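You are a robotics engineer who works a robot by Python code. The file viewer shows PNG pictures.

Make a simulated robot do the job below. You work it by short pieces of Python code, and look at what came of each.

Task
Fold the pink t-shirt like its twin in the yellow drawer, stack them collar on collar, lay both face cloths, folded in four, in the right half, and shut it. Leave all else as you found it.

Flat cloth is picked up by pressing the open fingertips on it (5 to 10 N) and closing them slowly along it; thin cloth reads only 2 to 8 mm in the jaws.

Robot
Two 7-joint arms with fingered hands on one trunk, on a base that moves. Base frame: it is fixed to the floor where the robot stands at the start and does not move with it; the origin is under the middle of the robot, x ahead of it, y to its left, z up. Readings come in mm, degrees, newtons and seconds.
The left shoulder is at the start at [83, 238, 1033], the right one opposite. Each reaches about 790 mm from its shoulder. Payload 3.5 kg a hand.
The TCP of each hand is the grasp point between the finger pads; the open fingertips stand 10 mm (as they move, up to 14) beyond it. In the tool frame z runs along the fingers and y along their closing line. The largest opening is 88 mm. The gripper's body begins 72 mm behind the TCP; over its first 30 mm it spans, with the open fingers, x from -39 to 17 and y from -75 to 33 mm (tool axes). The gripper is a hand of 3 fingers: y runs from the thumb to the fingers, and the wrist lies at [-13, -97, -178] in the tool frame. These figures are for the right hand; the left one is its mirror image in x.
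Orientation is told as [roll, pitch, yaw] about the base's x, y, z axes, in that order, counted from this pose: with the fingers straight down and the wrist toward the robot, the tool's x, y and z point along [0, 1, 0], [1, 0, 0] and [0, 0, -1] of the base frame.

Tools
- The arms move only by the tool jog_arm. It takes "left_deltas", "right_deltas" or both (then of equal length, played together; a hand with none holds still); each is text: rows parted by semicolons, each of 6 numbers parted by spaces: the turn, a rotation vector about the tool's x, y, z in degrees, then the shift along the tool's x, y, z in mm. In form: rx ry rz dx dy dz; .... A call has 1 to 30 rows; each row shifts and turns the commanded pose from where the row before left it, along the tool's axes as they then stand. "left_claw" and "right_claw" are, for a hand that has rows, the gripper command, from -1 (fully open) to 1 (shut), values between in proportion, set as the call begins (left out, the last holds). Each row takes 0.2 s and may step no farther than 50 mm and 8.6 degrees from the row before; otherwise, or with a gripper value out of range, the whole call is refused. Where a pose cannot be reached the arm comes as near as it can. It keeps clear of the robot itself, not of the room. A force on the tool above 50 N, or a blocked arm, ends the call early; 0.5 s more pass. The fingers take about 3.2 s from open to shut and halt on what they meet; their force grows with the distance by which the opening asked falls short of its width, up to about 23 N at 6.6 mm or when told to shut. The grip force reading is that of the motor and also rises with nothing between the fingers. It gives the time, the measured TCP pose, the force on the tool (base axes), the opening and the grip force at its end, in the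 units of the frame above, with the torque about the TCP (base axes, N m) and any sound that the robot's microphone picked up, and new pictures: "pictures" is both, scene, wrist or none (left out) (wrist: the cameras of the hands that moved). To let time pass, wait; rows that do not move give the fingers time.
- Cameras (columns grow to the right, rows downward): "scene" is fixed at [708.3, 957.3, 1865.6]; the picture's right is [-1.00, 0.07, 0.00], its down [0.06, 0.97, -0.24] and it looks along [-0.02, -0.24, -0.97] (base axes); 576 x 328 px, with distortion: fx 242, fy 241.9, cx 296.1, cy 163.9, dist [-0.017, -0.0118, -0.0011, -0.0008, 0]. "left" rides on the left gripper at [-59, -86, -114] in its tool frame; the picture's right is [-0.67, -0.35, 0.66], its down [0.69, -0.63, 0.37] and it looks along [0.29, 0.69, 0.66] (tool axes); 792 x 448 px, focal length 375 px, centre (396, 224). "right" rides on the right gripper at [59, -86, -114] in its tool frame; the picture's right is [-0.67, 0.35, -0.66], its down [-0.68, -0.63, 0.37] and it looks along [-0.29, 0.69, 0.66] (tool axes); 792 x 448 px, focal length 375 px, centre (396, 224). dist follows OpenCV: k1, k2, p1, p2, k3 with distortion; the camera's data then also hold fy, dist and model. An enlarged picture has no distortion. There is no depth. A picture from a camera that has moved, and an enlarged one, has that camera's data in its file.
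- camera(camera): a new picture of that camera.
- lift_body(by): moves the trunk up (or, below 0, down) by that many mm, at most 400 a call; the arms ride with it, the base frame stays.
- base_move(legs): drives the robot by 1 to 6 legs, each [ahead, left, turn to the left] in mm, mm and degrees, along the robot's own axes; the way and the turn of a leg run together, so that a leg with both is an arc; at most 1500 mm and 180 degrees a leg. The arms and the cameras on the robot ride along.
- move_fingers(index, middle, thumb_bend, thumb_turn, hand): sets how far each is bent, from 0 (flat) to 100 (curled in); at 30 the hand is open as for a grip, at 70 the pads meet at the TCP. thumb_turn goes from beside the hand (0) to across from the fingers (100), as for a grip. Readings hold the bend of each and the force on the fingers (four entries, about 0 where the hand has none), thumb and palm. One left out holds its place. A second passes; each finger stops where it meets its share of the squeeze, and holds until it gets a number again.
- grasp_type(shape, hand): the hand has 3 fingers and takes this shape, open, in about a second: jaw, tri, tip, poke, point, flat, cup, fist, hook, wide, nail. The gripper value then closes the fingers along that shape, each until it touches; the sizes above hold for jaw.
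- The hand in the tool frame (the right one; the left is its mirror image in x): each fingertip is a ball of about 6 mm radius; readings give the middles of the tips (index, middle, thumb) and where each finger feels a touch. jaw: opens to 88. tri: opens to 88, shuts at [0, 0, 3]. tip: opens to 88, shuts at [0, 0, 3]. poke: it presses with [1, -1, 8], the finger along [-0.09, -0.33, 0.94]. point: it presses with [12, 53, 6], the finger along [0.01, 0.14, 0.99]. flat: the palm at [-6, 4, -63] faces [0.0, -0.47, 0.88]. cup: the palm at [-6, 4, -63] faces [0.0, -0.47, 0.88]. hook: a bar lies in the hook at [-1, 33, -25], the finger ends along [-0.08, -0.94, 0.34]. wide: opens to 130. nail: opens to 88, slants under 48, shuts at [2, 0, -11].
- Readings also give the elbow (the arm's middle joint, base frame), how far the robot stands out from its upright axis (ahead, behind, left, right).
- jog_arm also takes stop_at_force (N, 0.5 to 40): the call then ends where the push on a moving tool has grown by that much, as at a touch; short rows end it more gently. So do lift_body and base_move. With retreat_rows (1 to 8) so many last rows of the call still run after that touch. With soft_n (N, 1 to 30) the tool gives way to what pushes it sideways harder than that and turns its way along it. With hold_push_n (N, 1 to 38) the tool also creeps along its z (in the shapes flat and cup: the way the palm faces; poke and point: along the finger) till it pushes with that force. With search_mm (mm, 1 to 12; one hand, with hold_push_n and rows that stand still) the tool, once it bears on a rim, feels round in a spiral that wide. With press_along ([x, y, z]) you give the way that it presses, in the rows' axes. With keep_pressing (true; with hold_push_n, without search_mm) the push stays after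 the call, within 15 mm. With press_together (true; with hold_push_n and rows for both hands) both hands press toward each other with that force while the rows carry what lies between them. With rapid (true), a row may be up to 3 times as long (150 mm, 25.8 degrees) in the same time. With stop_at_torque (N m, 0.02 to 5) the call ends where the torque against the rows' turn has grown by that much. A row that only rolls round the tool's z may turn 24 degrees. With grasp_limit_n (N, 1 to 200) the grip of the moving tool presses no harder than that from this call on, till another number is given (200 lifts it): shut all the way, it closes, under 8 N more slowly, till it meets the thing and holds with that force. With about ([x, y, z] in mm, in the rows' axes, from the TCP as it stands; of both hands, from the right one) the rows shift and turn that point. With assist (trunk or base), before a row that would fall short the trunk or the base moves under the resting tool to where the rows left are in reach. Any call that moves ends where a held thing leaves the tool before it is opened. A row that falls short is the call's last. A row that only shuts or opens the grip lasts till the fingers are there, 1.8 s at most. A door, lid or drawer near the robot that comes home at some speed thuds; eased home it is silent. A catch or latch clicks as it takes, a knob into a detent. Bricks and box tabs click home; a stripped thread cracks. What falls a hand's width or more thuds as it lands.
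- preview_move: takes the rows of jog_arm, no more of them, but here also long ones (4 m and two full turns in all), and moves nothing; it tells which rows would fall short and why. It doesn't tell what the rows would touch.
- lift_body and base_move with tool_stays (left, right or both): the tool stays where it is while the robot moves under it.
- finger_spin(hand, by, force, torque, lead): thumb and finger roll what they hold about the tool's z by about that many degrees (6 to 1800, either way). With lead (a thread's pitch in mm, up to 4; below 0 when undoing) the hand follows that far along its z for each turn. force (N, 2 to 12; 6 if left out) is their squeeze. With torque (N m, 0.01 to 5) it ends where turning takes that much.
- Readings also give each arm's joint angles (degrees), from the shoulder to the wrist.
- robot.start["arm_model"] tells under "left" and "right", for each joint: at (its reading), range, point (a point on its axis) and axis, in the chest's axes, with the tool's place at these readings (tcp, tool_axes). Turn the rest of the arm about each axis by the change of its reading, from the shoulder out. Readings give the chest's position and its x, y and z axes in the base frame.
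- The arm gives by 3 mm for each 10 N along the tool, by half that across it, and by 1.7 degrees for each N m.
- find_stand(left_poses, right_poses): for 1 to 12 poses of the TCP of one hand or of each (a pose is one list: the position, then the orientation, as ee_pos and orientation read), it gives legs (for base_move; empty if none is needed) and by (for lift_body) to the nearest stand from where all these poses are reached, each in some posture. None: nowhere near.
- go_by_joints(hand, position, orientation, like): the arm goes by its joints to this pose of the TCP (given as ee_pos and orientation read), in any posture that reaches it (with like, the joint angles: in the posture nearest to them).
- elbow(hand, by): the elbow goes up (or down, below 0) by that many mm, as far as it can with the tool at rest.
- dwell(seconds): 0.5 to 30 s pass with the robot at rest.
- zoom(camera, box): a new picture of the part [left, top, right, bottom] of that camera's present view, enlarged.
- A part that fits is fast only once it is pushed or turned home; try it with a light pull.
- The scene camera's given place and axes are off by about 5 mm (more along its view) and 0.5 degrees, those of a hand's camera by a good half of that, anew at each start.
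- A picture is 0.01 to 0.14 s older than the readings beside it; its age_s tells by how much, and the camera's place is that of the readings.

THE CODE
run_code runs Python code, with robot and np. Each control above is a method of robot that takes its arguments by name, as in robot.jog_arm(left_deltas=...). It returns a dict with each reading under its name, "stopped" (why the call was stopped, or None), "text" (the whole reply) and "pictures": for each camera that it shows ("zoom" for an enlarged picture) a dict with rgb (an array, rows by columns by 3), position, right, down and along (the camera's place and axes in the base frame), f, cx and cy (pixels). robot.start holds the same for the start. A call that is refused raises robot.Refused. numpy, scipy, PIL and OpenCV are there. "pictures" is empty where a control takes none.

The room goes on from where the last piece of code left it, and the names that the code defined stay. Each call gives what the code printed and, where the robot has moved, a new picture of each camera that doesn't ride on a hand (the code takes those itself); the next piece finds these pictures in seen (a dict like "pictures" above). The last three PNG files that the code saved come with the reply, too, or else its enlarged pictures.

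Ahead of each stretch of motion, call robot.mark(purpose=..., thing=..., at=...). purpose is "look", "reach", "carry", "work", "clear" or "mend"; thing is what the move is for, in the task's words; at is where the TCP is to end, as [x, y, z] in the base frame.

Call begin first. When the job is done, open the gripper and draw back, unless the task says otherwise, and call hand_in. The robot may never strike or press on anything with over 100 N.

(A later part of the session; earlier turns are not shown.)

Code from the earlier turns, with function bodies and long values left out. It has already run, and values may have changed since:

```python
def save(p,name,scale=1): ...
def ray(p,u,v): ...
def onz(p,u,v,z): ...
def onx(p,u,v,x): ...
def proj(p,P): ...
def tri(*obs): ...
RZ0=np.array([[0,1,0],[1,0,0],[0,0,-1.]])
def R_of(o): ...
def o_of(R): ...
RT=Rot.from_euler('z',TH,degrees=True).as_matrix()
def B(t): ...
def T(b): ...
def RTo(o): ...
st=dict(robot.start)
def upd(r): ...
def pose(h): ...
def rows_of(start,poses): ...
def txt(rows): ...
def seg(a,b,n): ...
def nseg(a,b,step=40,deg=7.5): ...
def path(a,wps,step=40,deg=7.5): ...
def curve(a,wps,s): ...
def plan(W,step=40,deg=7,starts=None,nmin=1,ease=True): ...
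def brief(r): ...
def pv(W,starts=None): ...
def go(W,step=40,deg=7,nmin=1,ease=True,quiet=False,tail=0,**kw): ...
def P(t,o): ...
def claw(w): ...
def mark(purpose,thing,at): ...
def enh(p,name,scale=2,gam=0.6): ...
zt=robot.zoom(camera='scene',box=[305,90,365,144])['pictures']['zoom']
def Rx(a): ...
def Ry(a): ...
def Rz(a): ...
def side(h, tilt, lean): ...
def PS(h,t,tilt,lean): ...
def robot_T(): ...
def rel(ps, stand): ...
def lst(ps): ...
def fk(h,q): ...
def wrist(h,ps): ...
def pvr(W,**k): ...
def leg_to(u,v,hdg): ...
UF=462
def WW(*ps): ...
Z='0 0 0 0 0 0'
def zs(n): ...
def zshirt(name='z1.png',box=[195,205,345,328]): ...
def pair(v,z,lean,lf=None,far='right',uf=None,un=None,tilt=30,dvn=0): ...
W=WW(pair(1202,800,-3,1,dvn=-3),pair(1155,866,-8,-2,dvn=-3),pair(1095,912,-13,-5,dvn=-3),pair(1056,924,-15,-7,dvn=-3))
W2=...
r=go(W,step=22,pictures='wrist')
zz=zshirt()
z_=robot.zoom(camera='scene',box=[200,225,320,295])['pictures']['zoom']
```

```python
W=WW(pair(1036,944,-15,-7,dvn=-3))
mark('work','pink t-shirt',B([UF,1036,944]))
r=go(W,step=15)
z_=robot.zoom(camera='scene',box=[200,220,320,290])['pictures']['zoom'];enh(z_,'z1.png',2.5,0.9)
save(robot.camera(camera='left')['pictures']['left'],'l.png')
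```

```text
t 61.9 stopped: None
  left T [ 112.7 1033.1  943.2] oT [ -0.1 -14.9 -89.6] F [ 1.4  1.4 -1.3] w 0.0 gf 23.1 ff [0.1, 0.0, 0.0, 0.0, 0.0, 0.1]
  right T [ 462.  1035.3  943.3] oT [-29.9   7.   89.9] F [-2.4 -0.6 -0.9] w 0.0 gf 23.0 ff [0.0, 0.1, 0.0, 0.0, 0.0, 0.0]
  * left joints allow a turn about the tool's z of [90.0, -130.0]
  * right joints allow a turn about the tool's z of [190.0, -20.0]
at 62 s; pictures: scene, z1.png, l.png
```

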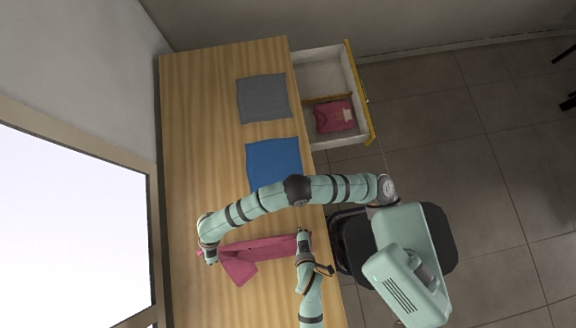

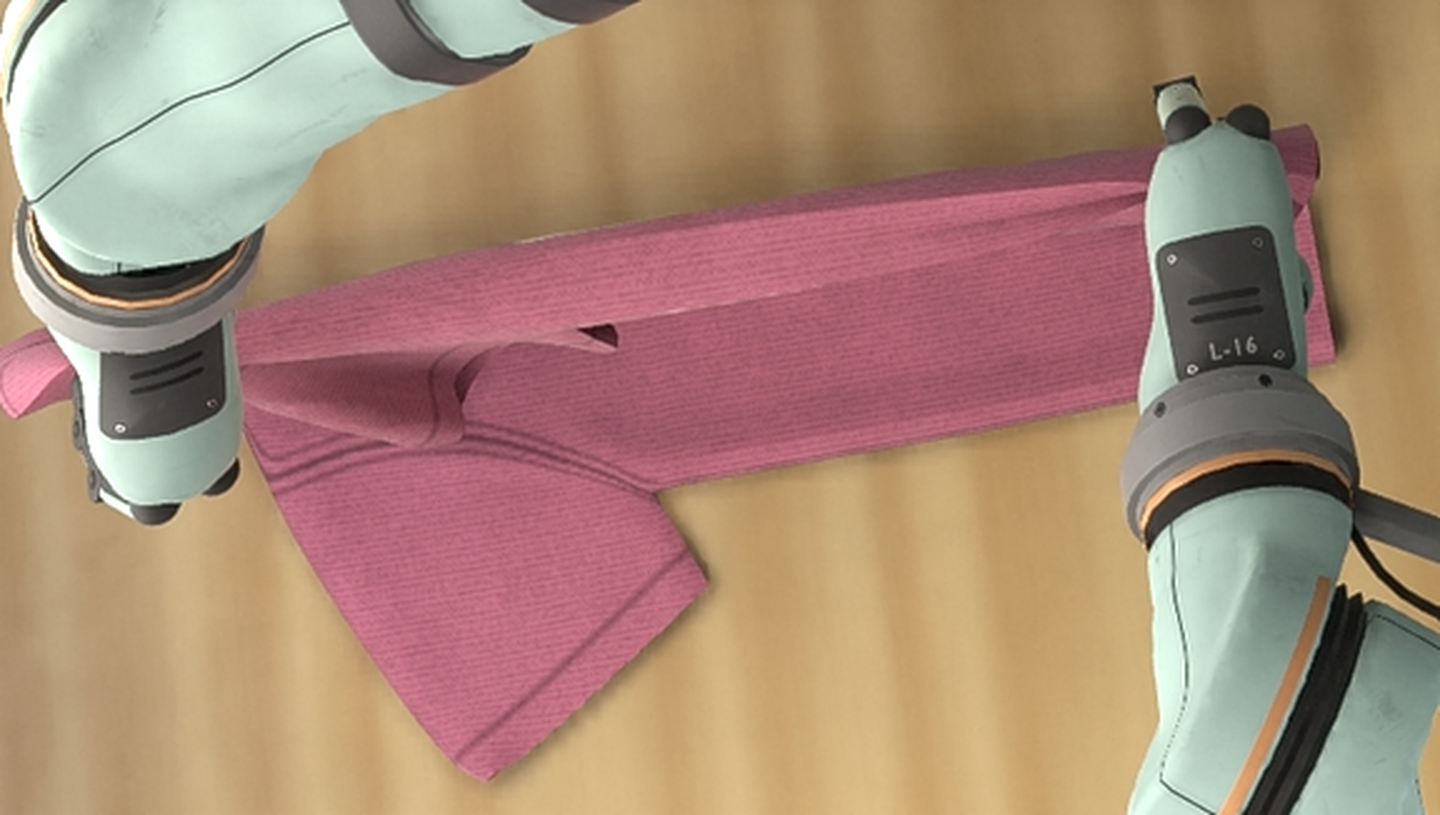

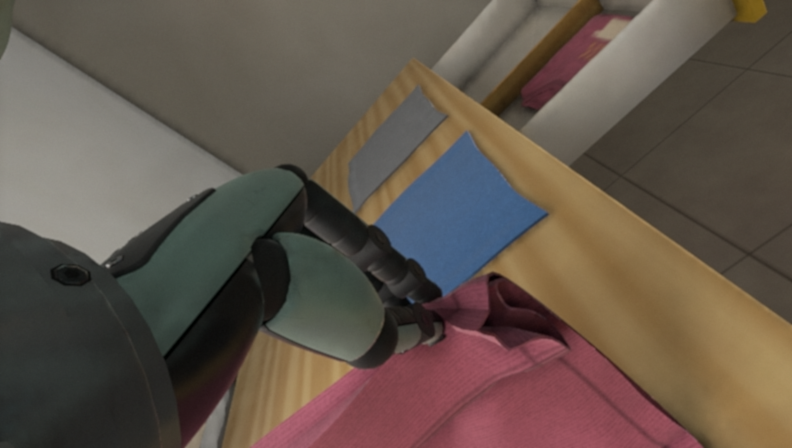

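```python
W2=WW(pair(1010,916,-15,-8,dvn=-2),pair(1036,901,-16,-8,dvn=-2),pair(1098,878,-20,-10,dvn=-1),pair(1150,838,-25,-12,dvn=0),pair(1186,796,-30,-14,dvn=2),pair(1197,782,-30,-14,dvn=3))
res=pvr(W2,step=16);print(res)
if res.startswith('every'):
    mark('work','pink t-shirt',B([UF,1197,782]))
    r=go(W2,step=16,pictures='wrist')
    save(r['pictures']['left'],'l.png');save(r['pictures']['right'],'r.png');zz=zshirt()
```

```text
every row is in reach
t 67.2 stopped: None
  left T [ 113.3 1200.4  782.8] oT [ -0.2 -30.1 -90. ] F [ 3.   0.6 -0.3] w 0.0 gf 22.8 ff [0.1, 0.1, 0.0, 0.0, 0.0, 0.0]
  right T [ 465.5 1199.3  782.4] oT [-29.9  13.6  90. ] F [-1.7 -1.4  0.8] w 0.0 gf 23.1 ff [0.0, 0.0, 0.1, 0.0, 0.0, 0.0]
  * left joints allow a turn about the tool's z of [230.0, -10.0]
  * right joints allow a turn about the tool's z of [0.0, 0.0]
at 68 s; pictures: scene, l.png, r.png, z1.png
```

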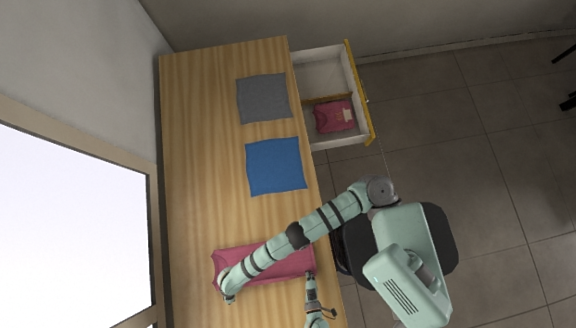

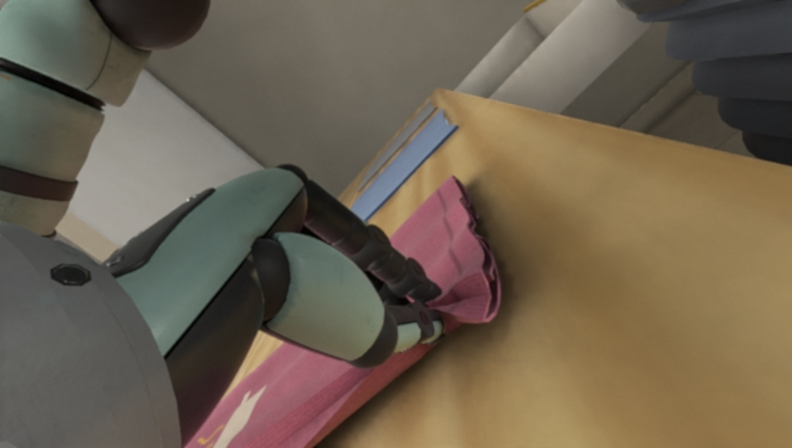

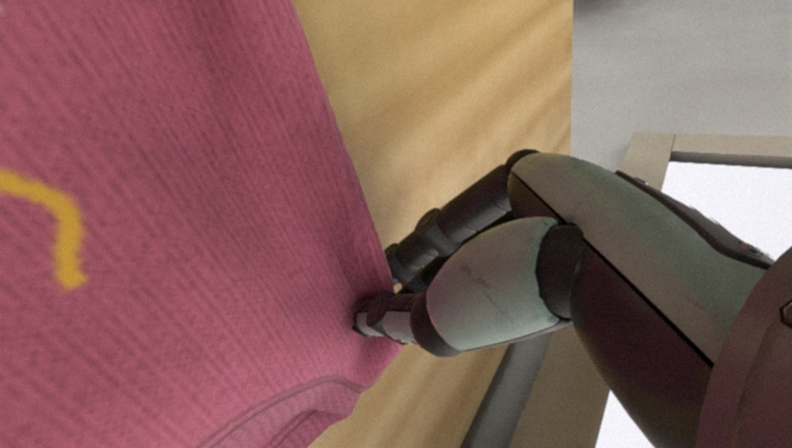

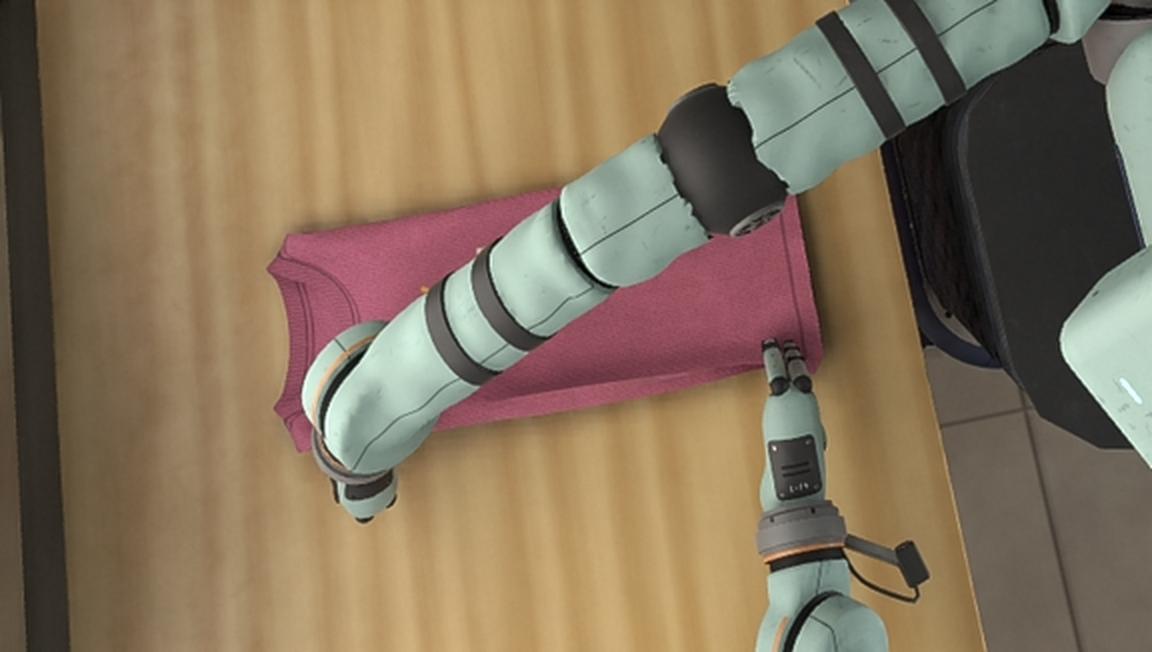

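```python
for n,(u,v) in dict(shR=(290,233),eR=(555,188),shL=(300,451),eL=(600,405),hemL=(818,366)).items(): print(n,T(onz(zz,u/2,v/2,770)))
def front(h,lean,pitch,yaw=0): # closing line along u; lean>0: hands lean apart; pitch<0: fingers forward
    sg_=1 if h=='right' else -1
    return Rz(sg_*yaw)@Ry(pitch)@Rx(sg_*lean)@RZ0
def duo(u,v,z,half=56,lean=24,pitch=0,yaw=0,du=0):
    return {'right':(B([u+du,v-half,z]),RT@front('right',lean,pitch,yaw)),'left':(B([u-du,v+half,z]),RT@front('left',lean,pitch,yaw))}
VC=1127
a1=pair(1213,812,-28,-10,uf=455,un=113,dvn=8)
a2={'right':(B([400,1120,865]),RT@Rz(45)@Ry(-15)@Rx(12)@RZ0),'left':(B([170,1235,865]),RT@Rz(-50)@Ry(-10)@Rx(-12)@RZ0)}
W=WW(a1,a2,duo(290,VC,865))
print(pvr(W))
W3=WW(duo(300,VC,775,pitch=-3),duo(300,VC,1010))
print(pv({h:W[h]+W3[h] for h in W})[0])
```

```text
shR [ 495.7 1042.1  770. ]
eR [ 274.8 1047.5  770. ]
shL [ 505.  1207.4  770. ]
eL [ 265.  1218.4  770. ]
hemL [  87.2 1222.4  770. ]
every row is in reach
every row is in reach
at 68 s; pictures: scene
```

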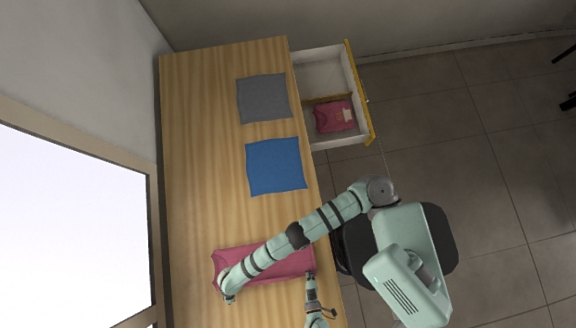

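```python
mark('clear','pink t-shirt',B([455,1213,812]))
r=upd(robot.jog_arm(left_deltas=Z,right_deltas=Z,left_claw=claw(22),right_claw=claw(22)))
mark('reach','pink t-shirt',B([290,VC-56,865]))
r=go(W,step=30,left_claw=claw(48),right_claw=claw(48),pictures='wrist')
L4=r['pictures']['left'];R4=r['pictures']['right']
save(L4,'l.png');save(R4,'r.png');zz=zshirt()
print(st['left_fingertips'],st['right_fingertips'],st['left_joint angles'],st['right_joint angles'])
```

```text
t 75.0 stopped: None
  left T [ 290.3 1182.4  865.1] oT [-23.9  -0.2   0.1] F [ 1.6  1.2 -0.8] w 45.9 gf 0.0 ff [0.0, 0.1, 0.0, 0.0, 0.0, 0.0]
  right T [ 286.2 1070.8  865.7] oT [23.7 -0.2 -0.1] F [-0.8  1.5  0.9] w 46.2 gf 0.0 ff [0.0, 0.0, 0.0, 0.0, 0.1, 0.0]
  * left joints allow a turn about the tool's z of [40.0, -90.0]
  * right joints allow a turn about the tool's z of [360.0, -220.0]
[[-5.5, 30.1, 2.8], [8.5, 30.7, 2.3], [-0.1, -29.6, 2.7]] [[5.4, 29.1, 4.0], [-9.0, 30.2, 3.3], [-0.7, -30.6, 2.9]] [95.3, 53.9, -71.7, 112.7, 73.0, -74.0, 117.9] [133.9, 64.0, -124.8, 118.4, -138.3, 34.9, -70.5]
at 75 s; pictures: scene, l.png, r.png, z1.png
```

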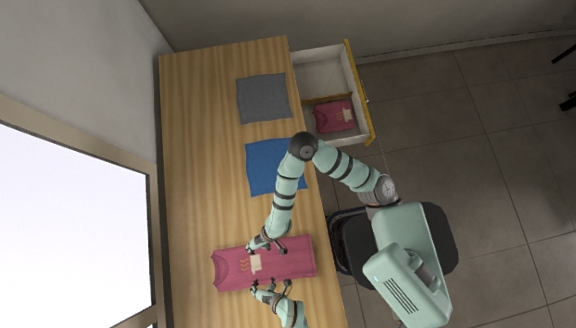

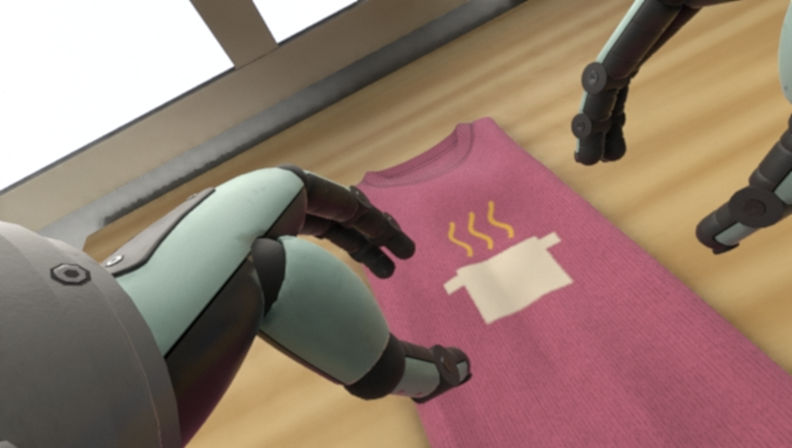

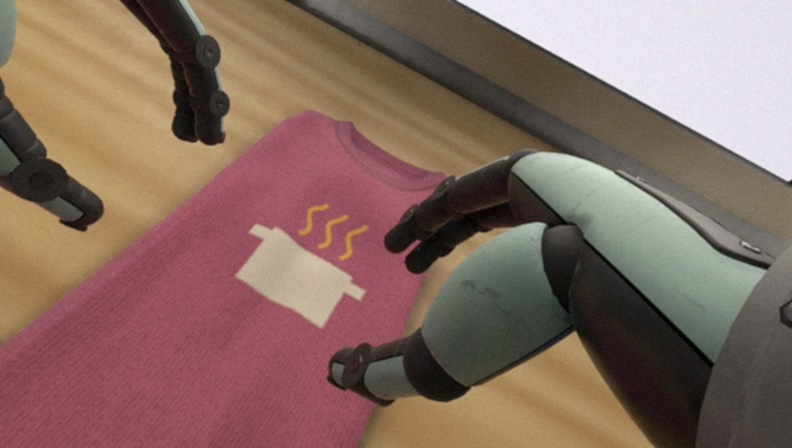

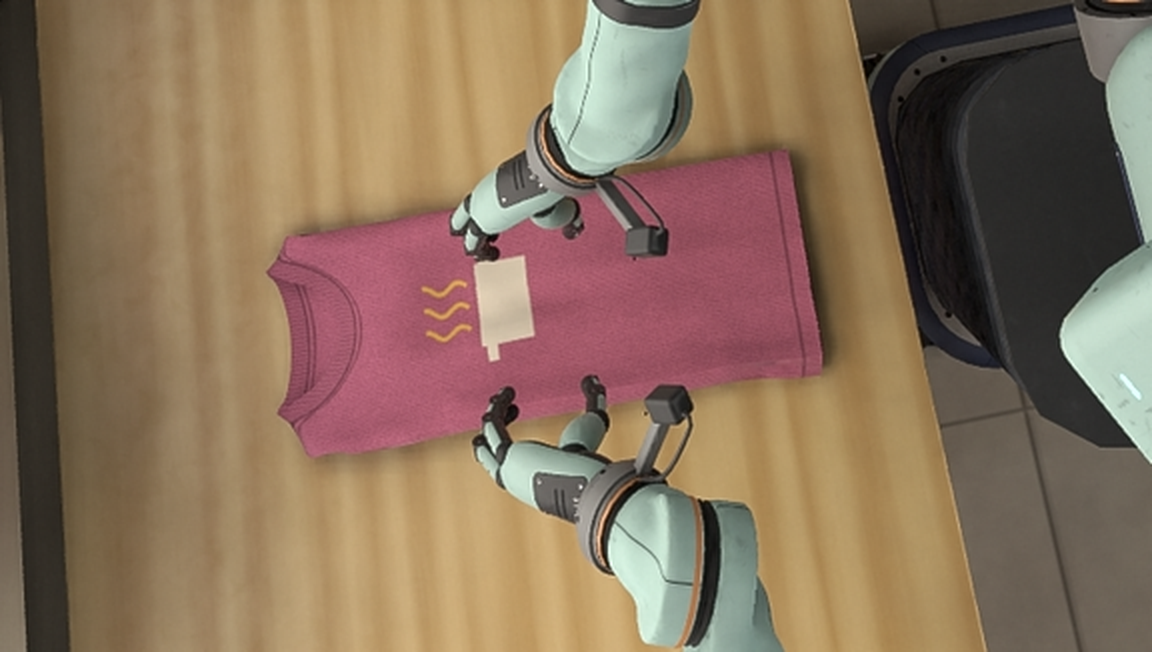

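```python
for n,(u,v) in dict(hemR=(789,150),hemL=(822,375),shR=(288,237),shL=(310,457),tipR=(266,271),tipL=(278,413),potBR=(525,256),potBL=(535,336),eR=(420,213),eL=(560,412),eR2=(660,170)).items(): print(n,T(onz(zz,u/2,v/2,768)))
for n,a_,b_,c_ in [('potBR',(574,282),(323,328),(525,256)),('potBL',(488,324),(235,275),(535,336)),('tipL',(360,181),(336,122),(278,413)),('tipR',(458,124),(445,175),(266,271))]:
    X,e=tri((L4,*a_),(R4,*b_)); X2,e2=tri((L4,*a_),(R4,*b_),(zz,c_[0]/2,c_[1]/2)); print(n,T(X),e,T(X2),e2)
for n,(u,v) in dict(tipR=(371,345),tipL=(421,583),FR=(915,150),FL=(1017,565),mid=(985,355),shR=(420,226),shL=(515,667),potBR=(943,285),potBL=(982,443),collarF=(605,440),wall=(1250,675),div=(965,108),div2=(210,235),fl=(1115,670)).items(): print(n,[T(onz(zt,u/2.5,v/2.5,z)) for z in(605,620)])
```

```text
hemR [  76.7 1053.9  768. ]
hemL [  85.3 1230.   768. ]
shR [ 498.4 1045.   768. ]
shL [ 498.3 1213.6  768. ]
tipR [ 518.9 1068.1  768. ]
tipL [ 520.1 1176.8  768. ]
potBR [ 307.6 1096.   768. ]
potBL [ 308.8 1158.2  768. ]
eR [ 388.5 1046.5  768. ]
eL [ 297.6 1217.9  768. ]
eR2 [ 186.3 1049.7  768. ]
potBR [ 313.3 1089.1  756. ] [2.3, 2.3] [ 308.  1092.6  767.3] [2.2, 4.7, 3.4]
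potBL [ 308.9 1152.7  771.5] [2.1, 2.1] [ 308.  1154.2  773.3] [2.4, 2.9, 3.2]
tipL [ 508.8 1183.   762.3] [2.9, 2.9] [ 525.  1183.8  750.4] [3.4, 5.1, 4.3]
tipR [ 540.1 1059.1  744.8] [4.6, 4.6] [ 521.8 1064.8  758.5] [4.7, 6.4, 3.9]
tipR [array([-70.5, 414.2, 605. ]), array([-68.1, 421.2, 620. ])]
tipL [array([-69.4, 511.7, 605. ]), array([-67. , 517.6, 620. ])]
FR [array([-291.2,  373.1,  605. ]), array([-286.1,  380.6,  620. ])]
FL [array([-288.2,  545.6,  605. ]), array([-283.2,  551.1,  620. ])]
mid [array([-296.9,  461. ,  605. ]), array([-291.8,  467.4,  620. ])]
shR [array([-98.6, 369.4, 605. ]), array([-95.9, 376.9, 620. ])]
shL [array([-96.7, 550.6, 605. ]), array([-94. , 555.9, 620. ])]
potBR [array([-288.3,  430. ,  605. ]), array([-283.3,  436.8,  620. ])]
potBL [array([-287.2,  495.6,  605. ]), array([-282.2,  501.7,  620. ])]
collarF [array([-148.8,  468.4,  605. ]), array([-145.4,  474.7,  620. ])]
wall [array([-361.9,  603.6,  605. ]), array([-356.1,  608.4,  620. ])]
div [array([-314.2,  359.4,  605. ]), array([-308.9,  367. ,  620. ])]
div2 [array([-19.5, 358.3, 605. ]), array([-17.7, 366. , 620. ])]
fl [array([-313.6,  592.6,  605. ]), array([-308.3,  597.4,  620. ])]
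at 75 s; pictures: none, as the robot has not moved
```

```python
VC=1133
mark('reach','pink t-shirt',B([293,VC-55,775]))
r=go(WW(duo(293,VC,782,half=57,pitch=-5,du=-1.5)),step=30,quiet=True)
r=upd(robot.jog_arm(left_deltas=zs(6),right_deltas=zs(6),hold_push_n=8)); brief(r)
mark('work','pink t-shirt',B([293,VC-55,775]))
r=upd(robot.jog_arm(left_deltas=zs(6),right_deltas=zs(6),left_claw=1,right_claw=1,hold_push_n=8,pictures='wrist')); brief(r)
print(st['left_fingertips'],st['right_fingertips'])
save(r['pictures']['left'],'l.png');save(r['pictures']['right'],'r.png');zz=zshirt()
```

```text
t 78.0 stopped: None
  left T [ 294.3 1185.7  774.2] oT [-24.3  -4.9  -0.1] F [-0.2  1.4  5.2] w 46.2 gf 0.1 ff [0.0, 0.0, 0.1, 0.0, 0.0, 0.0]
  right T [ 290.5 1079.3  775.1] oT [24.  -4.5 -0.1] F [-0.4 -1.5  6.3] w 47.4 gf 0.1 ff [0.1, 0.0, 0.1, 0.1, 0.1, 0.0]
  * left joints allow a turn about the tool's z of [350.0, -50.0]
  * right joints allow a turn about the tool's z of [330.0, -210.0]
t 81.9 stopped: None
  left T [ 295.  1183.9  772.4] oT [-24.3  -5.1  -0.1] F [0.8 1.2 8.1] w 2.1 gf 22.7 ff [0.0, 0.0, 0.0, 0.1, 0.0, 0.0]
  right T [ 291.9 1080.9  774. ] oT [24.  -4.9 -0.1] F [-2.3  0.3  8.9] w 2.7 gf 23.2 ff [0.0, 0.0, 0.1, 0.0, 0.0, 0.1]
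  * left joints allow a turn about the tool's z of [350.0, -50.0]
  * right joints allow a turn about the tool's z of [330.0, -210.0]
[[-5.8, 4.9, 3.3], [8.6, 10.5, 0.6], [-2.7, -6.5, 3.2]] [[5.4, 1.7, 3.4], [-9.4, 9.0, 1.5], [1.6, -12.2, 2.8]]
at 83 s; pictures: scene, l.png, r.png, z1.png
```

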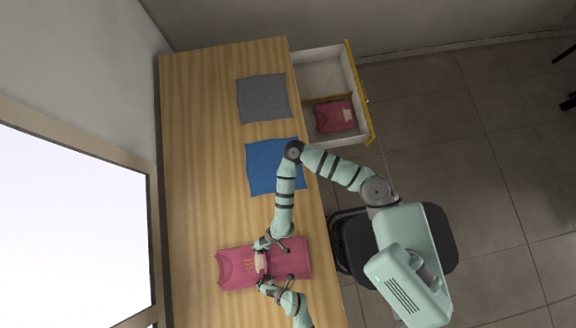

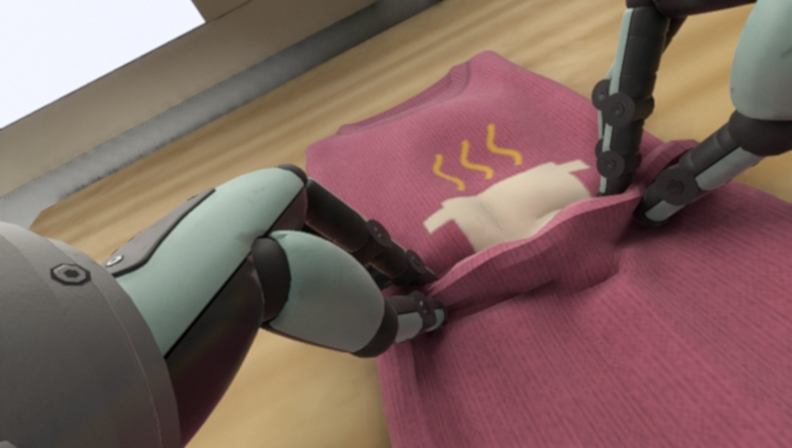

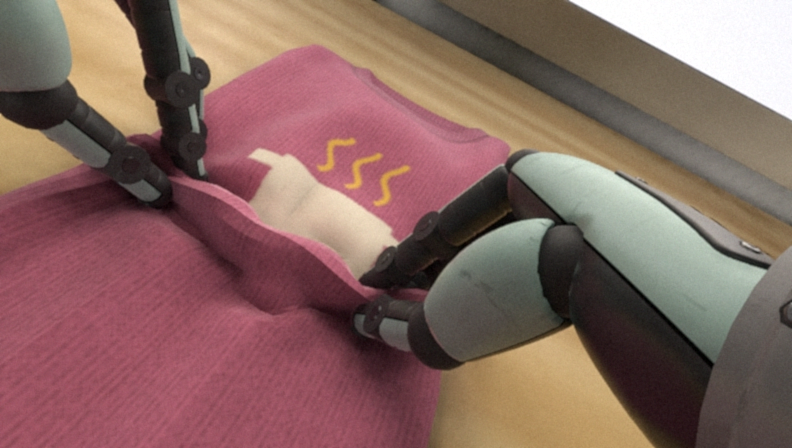

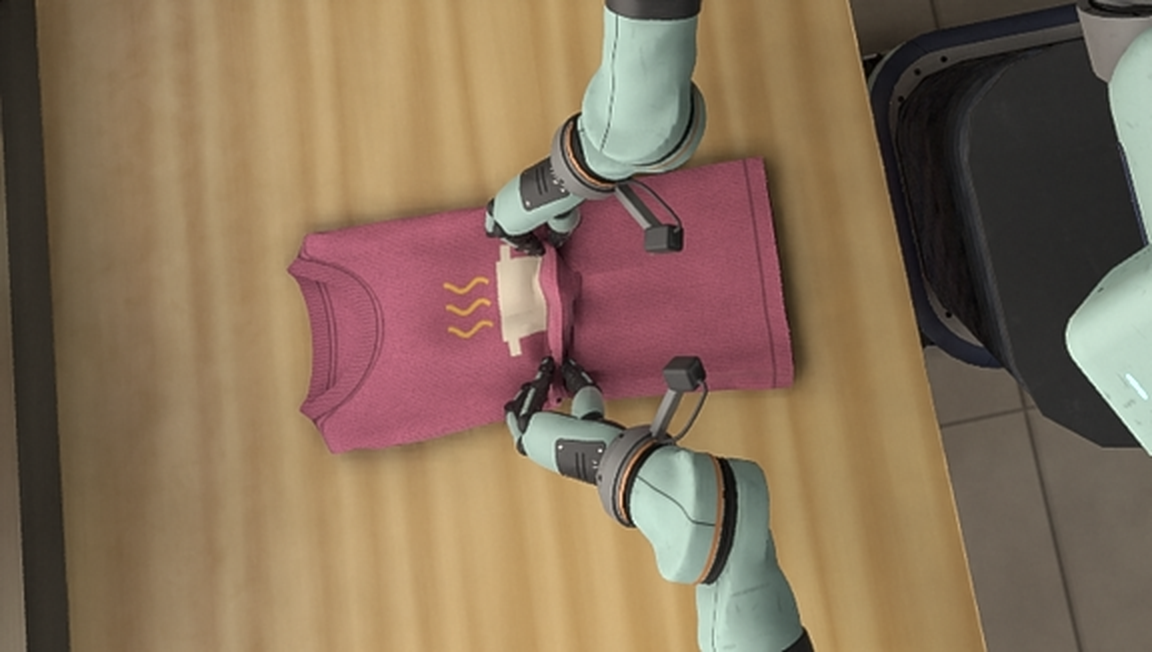

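```python
W=WW(duo(293,1132.5,830,half=53,pitch=-3,du=-1),duo(293,1132.5,1010,half=53.5,pitch=0))
print(pvr(W,step=22))
mark('work','pink t-shirt',B([293,1079,1010]))
r=go(W,step=22,pictures='wrist')
save(r['pictures']['left'],'l.png');save(r['pictures']['right'],'r.png');zz=zshirt()
print(st['left_joint angles'],st['right_joint angles'],st['stands out'])
```

```text
every row is in reach
t 85.4 stopped: None
  left T [ 294.1 1184.6 1006. ] oT [-23.8   0.3  -0.1] F [ 2.2  0.  -0.4] w 1.5 gf 22.9 ff [0.1, 0.0, 0.1, 0.1, 0.0, 0.1]
  right T [ 292.8 1079.2 1005.8] oT [24.2  0.1 -0.1] F [-2.8  0.1 -1.4] w 2.4 gf 22.9 ff [0.0, 0.0, 0.1, 0.0, 0.0, 0.1]
  * left joints allow a turn about the tool's z of [130.0, -80.0]
  * right joints allow a turn about the tool's z of [310.0, -40.0]
[111.4, 57.4, -66.2, 106.8, 97.9, -82.9, 111.5] [122.8, 72.3, -84.7, 112.1, -114.3, 65.2, -114.6] [620.0, 240.0, 430.0, 490.0]
at 86 s; pictures: scene, l.png, r.png, z1.png
```

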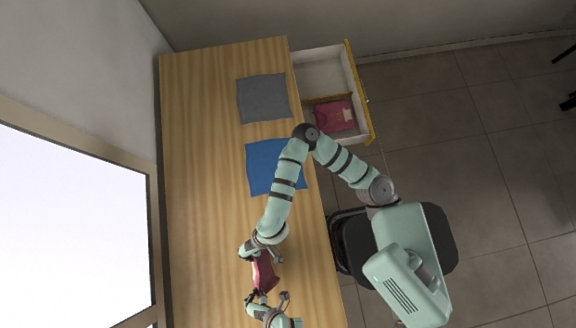

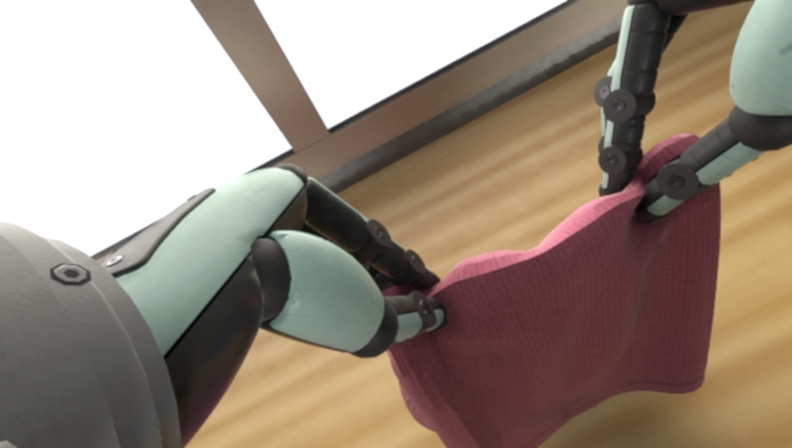

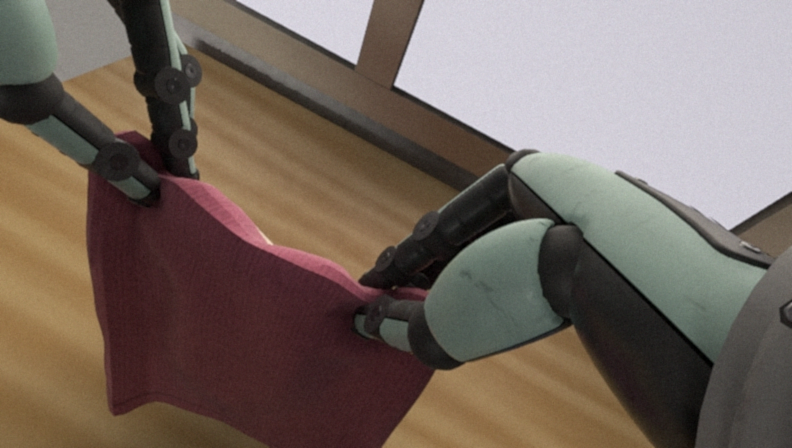

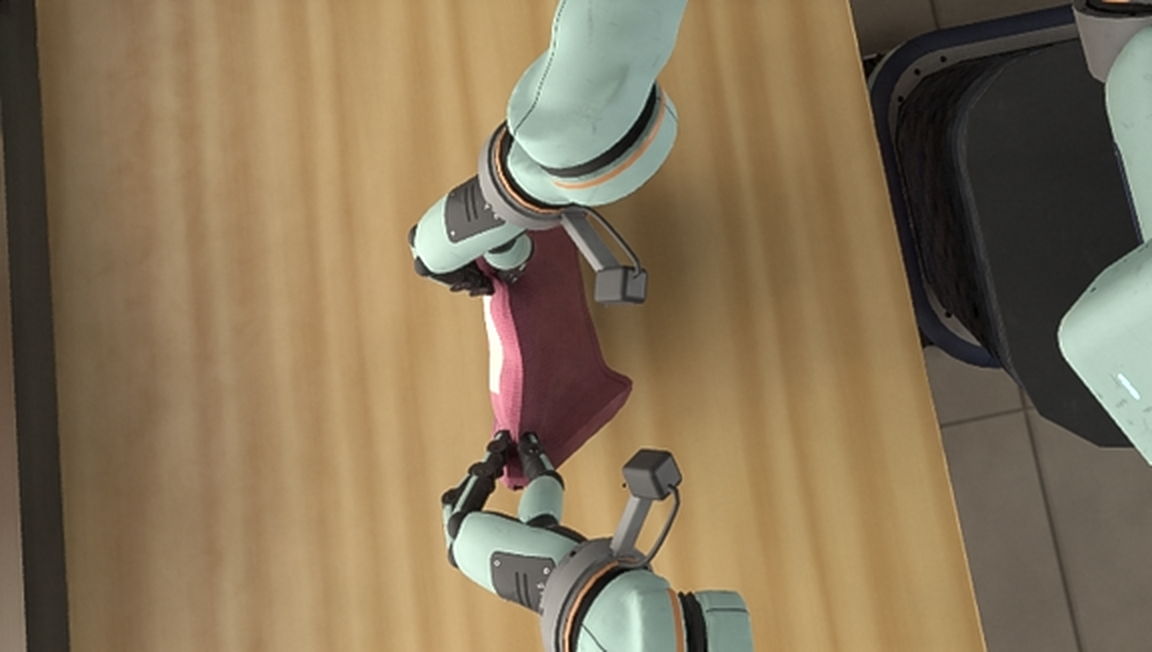

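```python
L5=r['pictures']['left'];R5=r['pictures']['right']
X,e=tri((R5,111,414),(zz,631/2,382/2));print('hemL',T(X),e)
print('hemR',[T(onz(L5,704,387,z)) for z in(790,800,810)])
print('hemmid',[T(onz(zz,600/2,355/2,z)) for z in(800,)],[T(onz(zz,580/2,255/2,z)) for z in(800,)])
stand=(-655,465,0)
def relW(W,stand): return {h:[rel(x,stand) for x in W[h]] for h in W}
for pitch in (5,10,15):
    W=WW(duo(-75,465,850,half=53.5),duo(-100,465,810,half=53.5),duo(-260,465,665,half=53.5,pitch=pitch),duo(-275,465,648,half=53.5,pitch=pitch))
    print(pitch,pvr(relW(W,stand),step=30))
z_=robot.zoom(camera='scene',box=[240,245,300,305])['pictures']['zoom'];enh(z_,'z1.png',2,0.7)
```

```text
hemL [ 236.5 1201.1  798.3] [1.6, 1.6]
hemR [array([ 244.8, 1035.1,  790. ]), array([ 243.8, 1039.2,  800. ]), array([ 242.8, 1043.3,  810. ])]
hemmid [array([ 255.4, 1176.8,  800. ])] [array([ 259.1, 1100.7,  800. ])]
5 right hand would fall short: row 10, 11, 12, 13, 14, 15, 16 (row 10: joint 5 at its end (1 is at the shoulder); short by 8.0 mm and 0.0 degrees; another posture of the arm reaches the last pose; with assist the robot looks for a place from which the rows are in reach)
10 right hand would fall short: row 11, 12, 13, 14, 15, 16 (row 11: joint 5 at its end (1 is at the shoulder); short by 17.0 mm and 1.0 degrees; another posture of the arm reaches the last pose; with assist the robot looks for a place from which the rows are in reach)
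15 right hand would fall short: row 12, 13, 14, 15, 16 (row 12: joint 5 at its end (1 is at the shoulder); short by 7.0 mm and 0.0 degrees; another posture of the arm reaches the last pose; with assist the robot looks for a place from which the rows are in reach)
at 87 s; pictures: scene, z1.png
```

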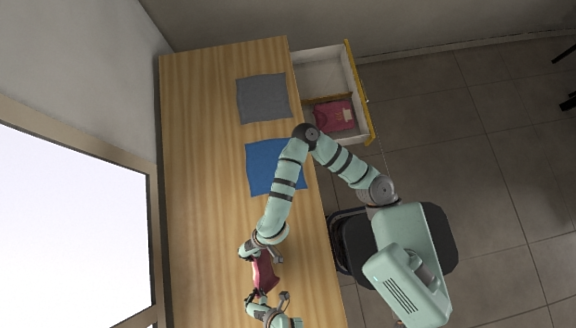

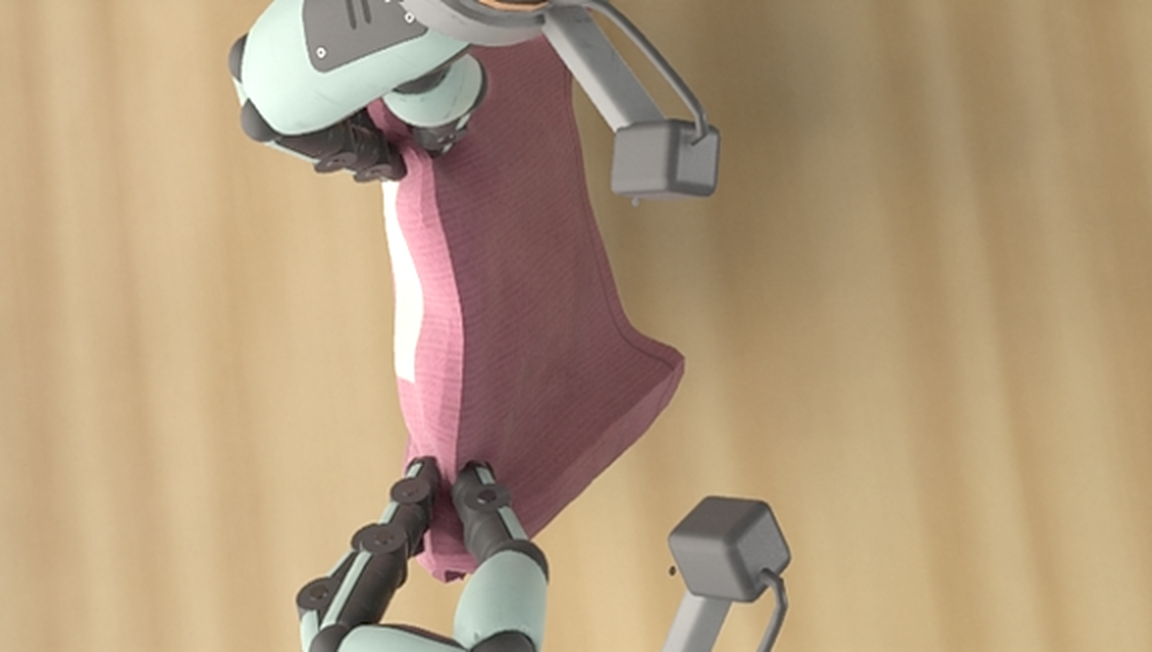

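```python
for stand in[(-655,465,0),(-700,465,0),(-655,520,0),(-700,520,0),(-655,410,0),(-740,465,0)]:
  for lean in(24,17):
    W=WW(duo(-45,465,850,half=53.5),duo(-100,465,810,half=53.5),duo(-260,465,665,half=53.5,pitch=10,lean=lean),duo(-277,465,648,half=53.5,pitch=10,lean=lean))
    print(stand,lean,pvr(relW(W,stand),step=30)[:170])
```

```text
(-655, 465, 0) 24 right hand would fall short: row 12, 13, 14, 15, 16, 17 (row 12: joint 5 at its end (1 is at the shoulder); short by 20.0 mm and 1.0 degrees; another posture of the arm r
(-655, 465, 0) 17 right hand would fall short: row 12, 13, 14, 15, 16, 17 (row 12: joint 5 at its end (1 is at the shoulder); short by 9.0 mm and 0.0 degrees; another posture of the arm re
(-700, 465, 0) 24 right hand would fall short: row 15, 16, 17, 18 (row 15: joint 5 at its end (1 is at the shoulder); short by 23.0 mm and 1.0 degrees; another posture of the arm reaches t
(-700, 465, 0) 17 right hand would fall short: row 15, 16, 17, 18 (row 15: joint 5 at its end (1 is at the shoulder); short by 6.0 mm and 0.0 degrees; another posture of the arm reaches th
(-655, 520, 0) 24 right hand would fall short: row 13, 14, 15, 16, 17 (row 13: joint 5 at its end (1 is at the shoulder); short by 23.0 mm and 1.0 degrees; another posture of the arm reach
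(-655, 520, 0) 17 right hand would fall short: row 13, 14, 15, 16, 17 (row 13: joint 5 at its end (1 is at the shoulder); short by 25.0 mm and 1.0 degrees; another posture of the arm reach
(-700, 520, 0) 24 right hand would fall short: row 16, 17, 18 (row 16: joint 5 at its end (1 is at the shoulder); short by 24.0 mm and 1.0 degrees; another posture of the arm reaches the l
(-700, 520, 0) 17 right hand would fall short: row 16, 17, 18 (row 16: joint 5 at its end (1 is at the shoulder); short by 29.0 mm and 1.0 degrees; another posture of the arm reaches the l
(-655, 410, 0) 24 right hand would fall short: row 13, 14, 15, 16, 17, 18 (row 13: joint 5 at its end (1 is at the shoulder); short by 17.0 mm and 1.0 degrees; another posture of the arm r
(-655, 410, 0) 17 right hand would fall short: row 14, 15, 16, 17, 18 (row 14: joint 5 at its end (1 is at the shoulder); short by 16.0 mm and 1.0 degrees; another posture of the arm reach
(-740, 465, 0) 24 right hand would fall short: row 17, 18 (row 17: joint 5 at its end (1 is at the shoulder); short by 24.0 mm and 1.0 degrees; another posture of the arm reaches the last 
(-740, 465, 0) 17 right hand would fall short: row 17, 18 (row 17: joint 5 at its end (1 is at the shoulder); short by 7.0 mm and 0.0 degrees; another posture of the arm reaches the last p
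at 87 s; pictures: scene
```

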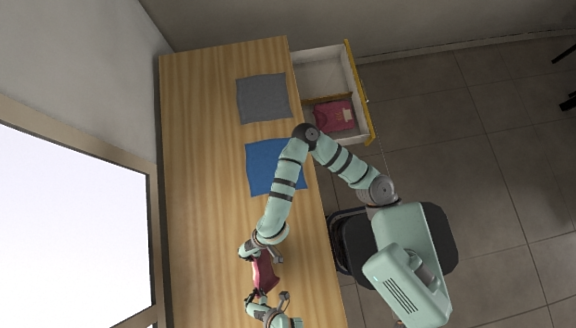

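```python
print(st['left_elbow'],st['right_elbow'],st['trunk travel left (down, up)'],st['chest position'])
for stand in[(-655,465,0),(-690,465,0)]:
  for dz in(100,):
   for pit in(5,10,15):
    W=WW(duo(-45,465,850+dz,half=53.5),duo(-100,465,810+dz,half=53.5),duo(-260,465,665+dz,half=53.5,pitch=pit),duo(-277,465,648+dz,half=53.5,pitch=pit))
    print(stand,pit,pvr(relW(W,stand),step=30)[:200])
```

```text
[611.0, 1482.0, 1116.0] [654.0, 693.0, 1161.0] [-119.0, 336.0] [341.3, 1076.5, 1031.2]
(-655, 465, 0) 5 right hand would fall short: row 11, 12, 13, 14 (row 11: joint 5 at its end (1 is at the shoulder); short by 8.0 mm and 0.0 degrees; another posture of the arm reaches the last pose; with assist the r
(-655, 465, 0) 10 right hand would fall short: row 13, 14 (row 13: joint 5 at its end (1 is at the shoulder); short by 27.0 mm and 1.0 degrees; another posture of the arm reaches the last pose; with assist the robot lo
(-655, 465, 0) 15 every row is in reach
(-690, 465, 0) 5 right hand would fall short: row 13, 14, 15 (row 13: joint 5 at its end (1 is at the shoulder); short by 11.0 mm and 0.0 degrees; another posture of the arm reaches the last pose; with assist the robo
(-690, 465, 0) 10 right hand would fall short: row 15 (row 15: joint 5 at its end (1 is at the shoulder); short by 11.0 mm and 0.0 degrees; another posture of the arm reaches the last pose; with assist the robot looks 
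(-690, 465, 0) 15 every row is in reach
at 87 s; pictures: scene
```

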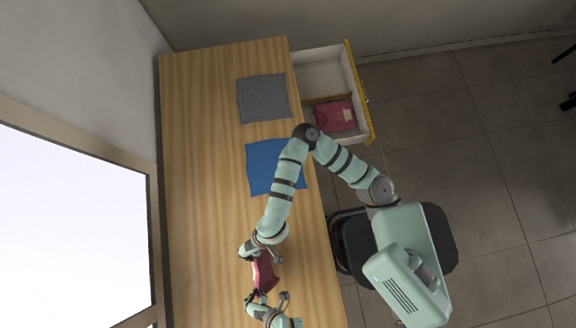

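```python
p0=(pose('left')[0]+pose('right')[0])/2; t0=T(p0); print(t0)
mark('carry','pink t-shirt',B([-90,412,1006]))
# legs reckoned from the hands' place (heading is square to the table)
du=-88-t0[0]; dv=466-t0[1]
legs=[[du-8,-210,0],[8,dv+210,0]]; print(legs)
r=upd(robot.base_move(legs=[[float(x) for x in l] for l in legs])); brief(r); print(robot_T())
zd=robot.zoom(camera='scene',box=[280,50,380,170])['pictures']['zoom'];enh(zd,'z1.png',2.5,0.8)
L6=robot.camera(camera='left')['pictures']['left'];R6=robot.camera(camera='right')['pictures']['right'];enh(L6,'l.png',1,0.8);enh(R6,'r.png',1,0.8)
```

```text
[ 293.4 1131.9 1005.9]
[[np.float64(-389.444539194535), -210, 0], [8, np.float64(-455.88032270064105), 0]]
t 92.5 stopped: None
  left T [ -89.   513.5 1006.2] oT [-23.8   0.2   0.2] F [ 2.2  2.2 -0.1] w 1.5 gf 22.3 ff [0.1, 0.0, 0.1, 0.0, 0.1, 0.0]
  right T [ -88.9  408.1 1005.6] oT [24.1  0.2  0.4] F [-1.8  1.2 -0.7] w 2.7 gf 23.0 ff [0.1, 0.1, 0.1, 0.1, 0.0, 0.0]
(array([-661.7,  493.3]), 0.15000000000000036)
at 94 s; pictures: scene, z1.png, l.png, r.png
```

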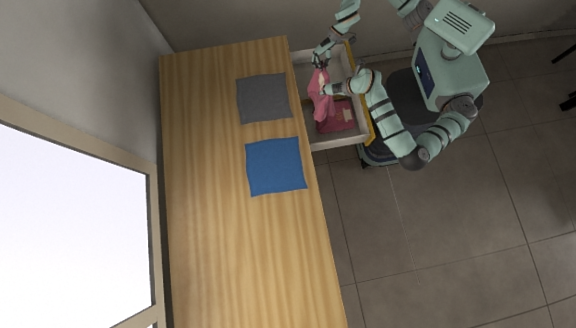

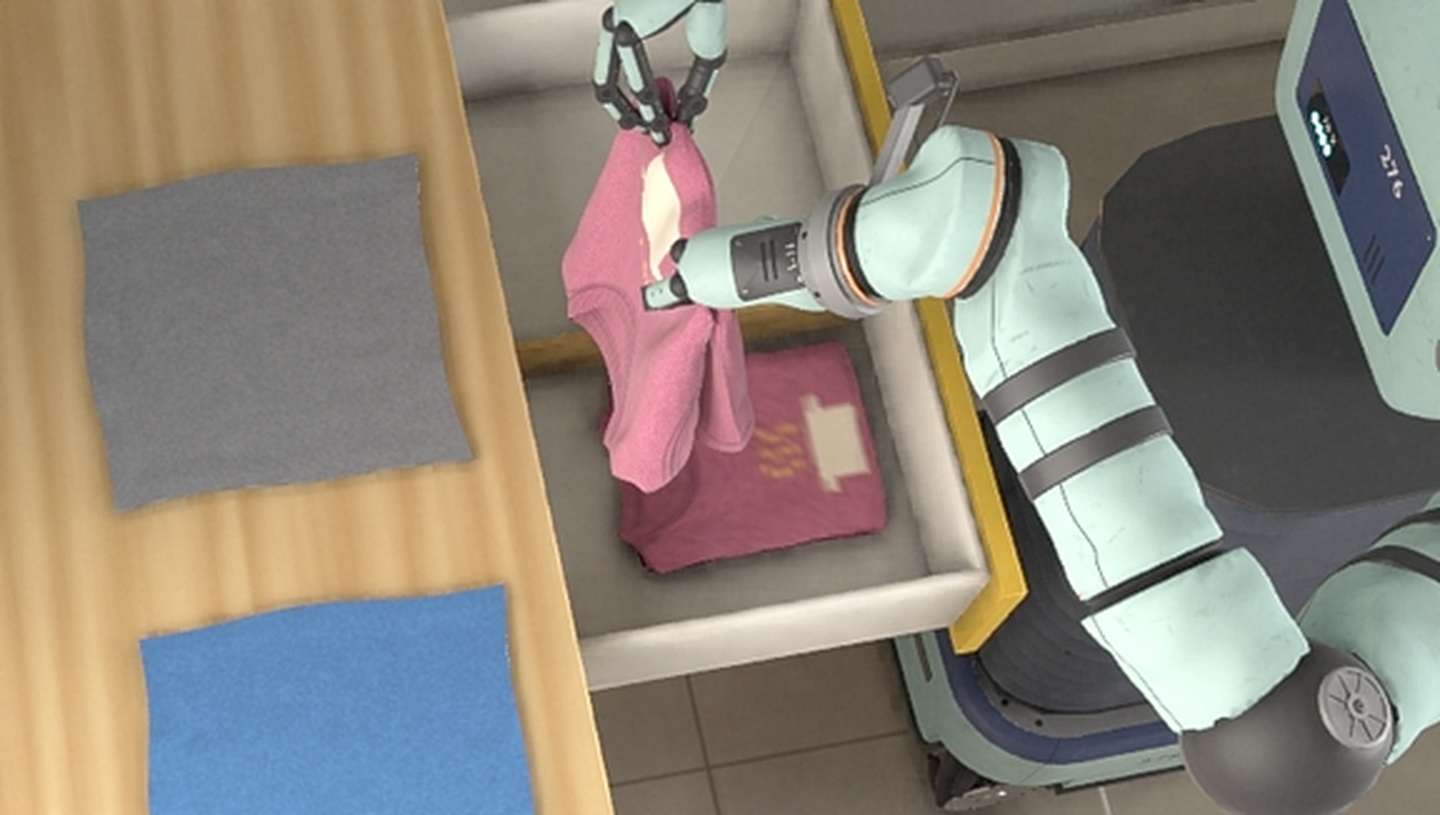

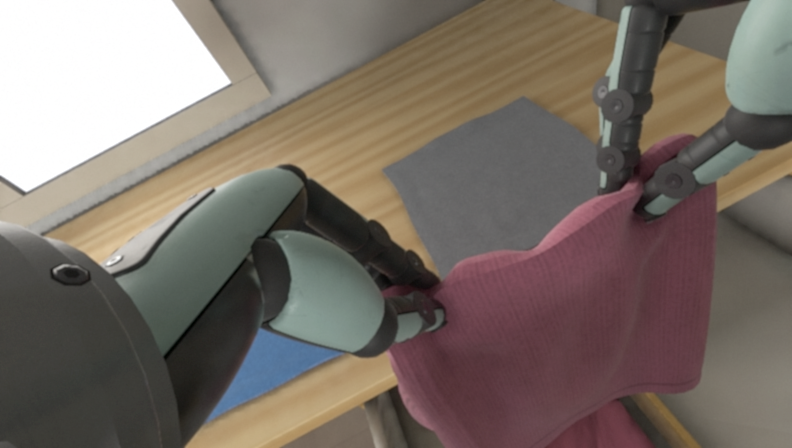

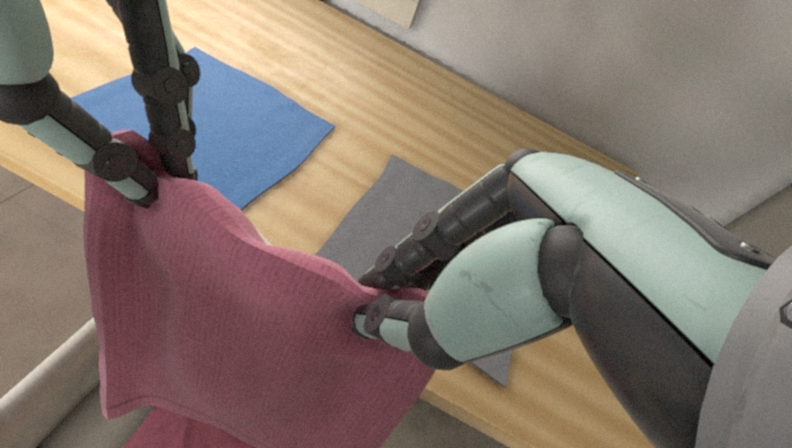

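```python
for n,(u,v,z) in dict(shL=(645,490,815),tipL=(603,438,793),tipR=(568,317,793),shR=(562,268,815),hemL=(745,450,798),twFR=(843,342,615),twFL=(885,528,615),twshL=(652,572,615),twtipL=(620,535,615),frontTopIn=(1008,598,726),boxIn=(975,570,715)).items(): print(n,T(onz(zd,u/2.5,v/2.5,z)))
p_,R_=pose('right'); print(proj(zd,[p_+R_@np.array(t) for t in st['right_fingertips']])*2.5)
X,e=tri((R6,106,417),(zd,745/2.5,450/2.5));print('hemL',T(X),e, 'hemR',T(onz(L6,699,387,798)))
print('grey BL',T(tri((L6,384,171),(R6,392,155))[0]),'grey BL +scene',T(tri((L6,384,171),(R6,392,155),(zd,118/2.5,512/2.5))[0]))
mark('carry','pink t-shirt',pose('right')[0])
r=upd(robot.elbow(hand='right',by=-60)); brief(r); print(st['left_elbow'],st['right_elbow'],st['right_joint angles'])
for pit in(5,10,15):
    W=WW(duo(-55,465,850,half=53.5),duo(-100,465,810,half=53.5),duo(-260,465,665,half=53.5,pitch=pit),duo(-277,465,648,half=53.5,pitch=pit))
    print(pit,pvr(W,step=30)[:200])
```

```text
shL [-61. 564. 815.]
tipL [-43.9 510.1 793. ]
tipR [-38.2 411.7 793. ]
shR [-38.1 384.7 815. ]
hemL [-140.1  540.1  798. ]
twFR [-290.2  379.5  615. ]
twFL [-284.1  549.7  615. ]
twshL [-88.4 552.  615. ]
twtipL [-69.3 515.6 615. ]
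frontTopIn [-323.1  660.6  726. ]
boxIn [-309.   631.2  715. ]
[[665.1 126.7]
 [648.6 113. ]
 [684.7 116.4]]
hemL [-144.9  535.1  785.2] [1.6, 1.6] hemR [-136.4  370.2  798. ]
grey BL [295.4 480.8 770.9] grey BL +scene [310.4 482.9 758.2]
t 95.0 stopped: None
  left T [ -89.1  514.4 1006.1] oT [-23.9   0.2   0.4] F [ 1.6  1.6 -0.4] w 1.5 gf 23.0 ff [0.0, 0.0, 0.0, 0.0, 0.0, 0.0]
  right T [ -88.9  408.7 1005.9] oT [24.1  0.1  0.4] F [-1.6 -0.4 -0.1] w 2.7 gf 22.6 ff [0.0, 0.0, 0.0, 0.0, 0.0, 0.0]
[309.0, 769.0, 1117.0] [378.0, -20.0, 1105.0] [104.9, 68.5, -61.1, 111.5, -125.5, 80.8, -122.4]
5 right hand would fall short: row 11, 12, 13, 14, 15, 16, 17 (row 11: joint 5 at its end (1 is at the shoulder); short by 4.0 mm and 0.0 degrees; another posture of the arm reaches the last pose; with 
10 right hand would fall short: row 12, 13, 14, 15, 16, 17 (row 12: joint 5 at its end (1 is at the shoulder); short by 9.0 mm and 0.0 degrees; another posture of the arm reaches the last pose; with assi
15 right hand would fall short: row 14, 15, 16, 17 (row 14: joint 5 at its end (1 is at the shoulder); short by 20.0 mm and 1.0 degrees; another posture of the arm reaches the last pose; with assist the
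at 95 s; pictures: scene
```

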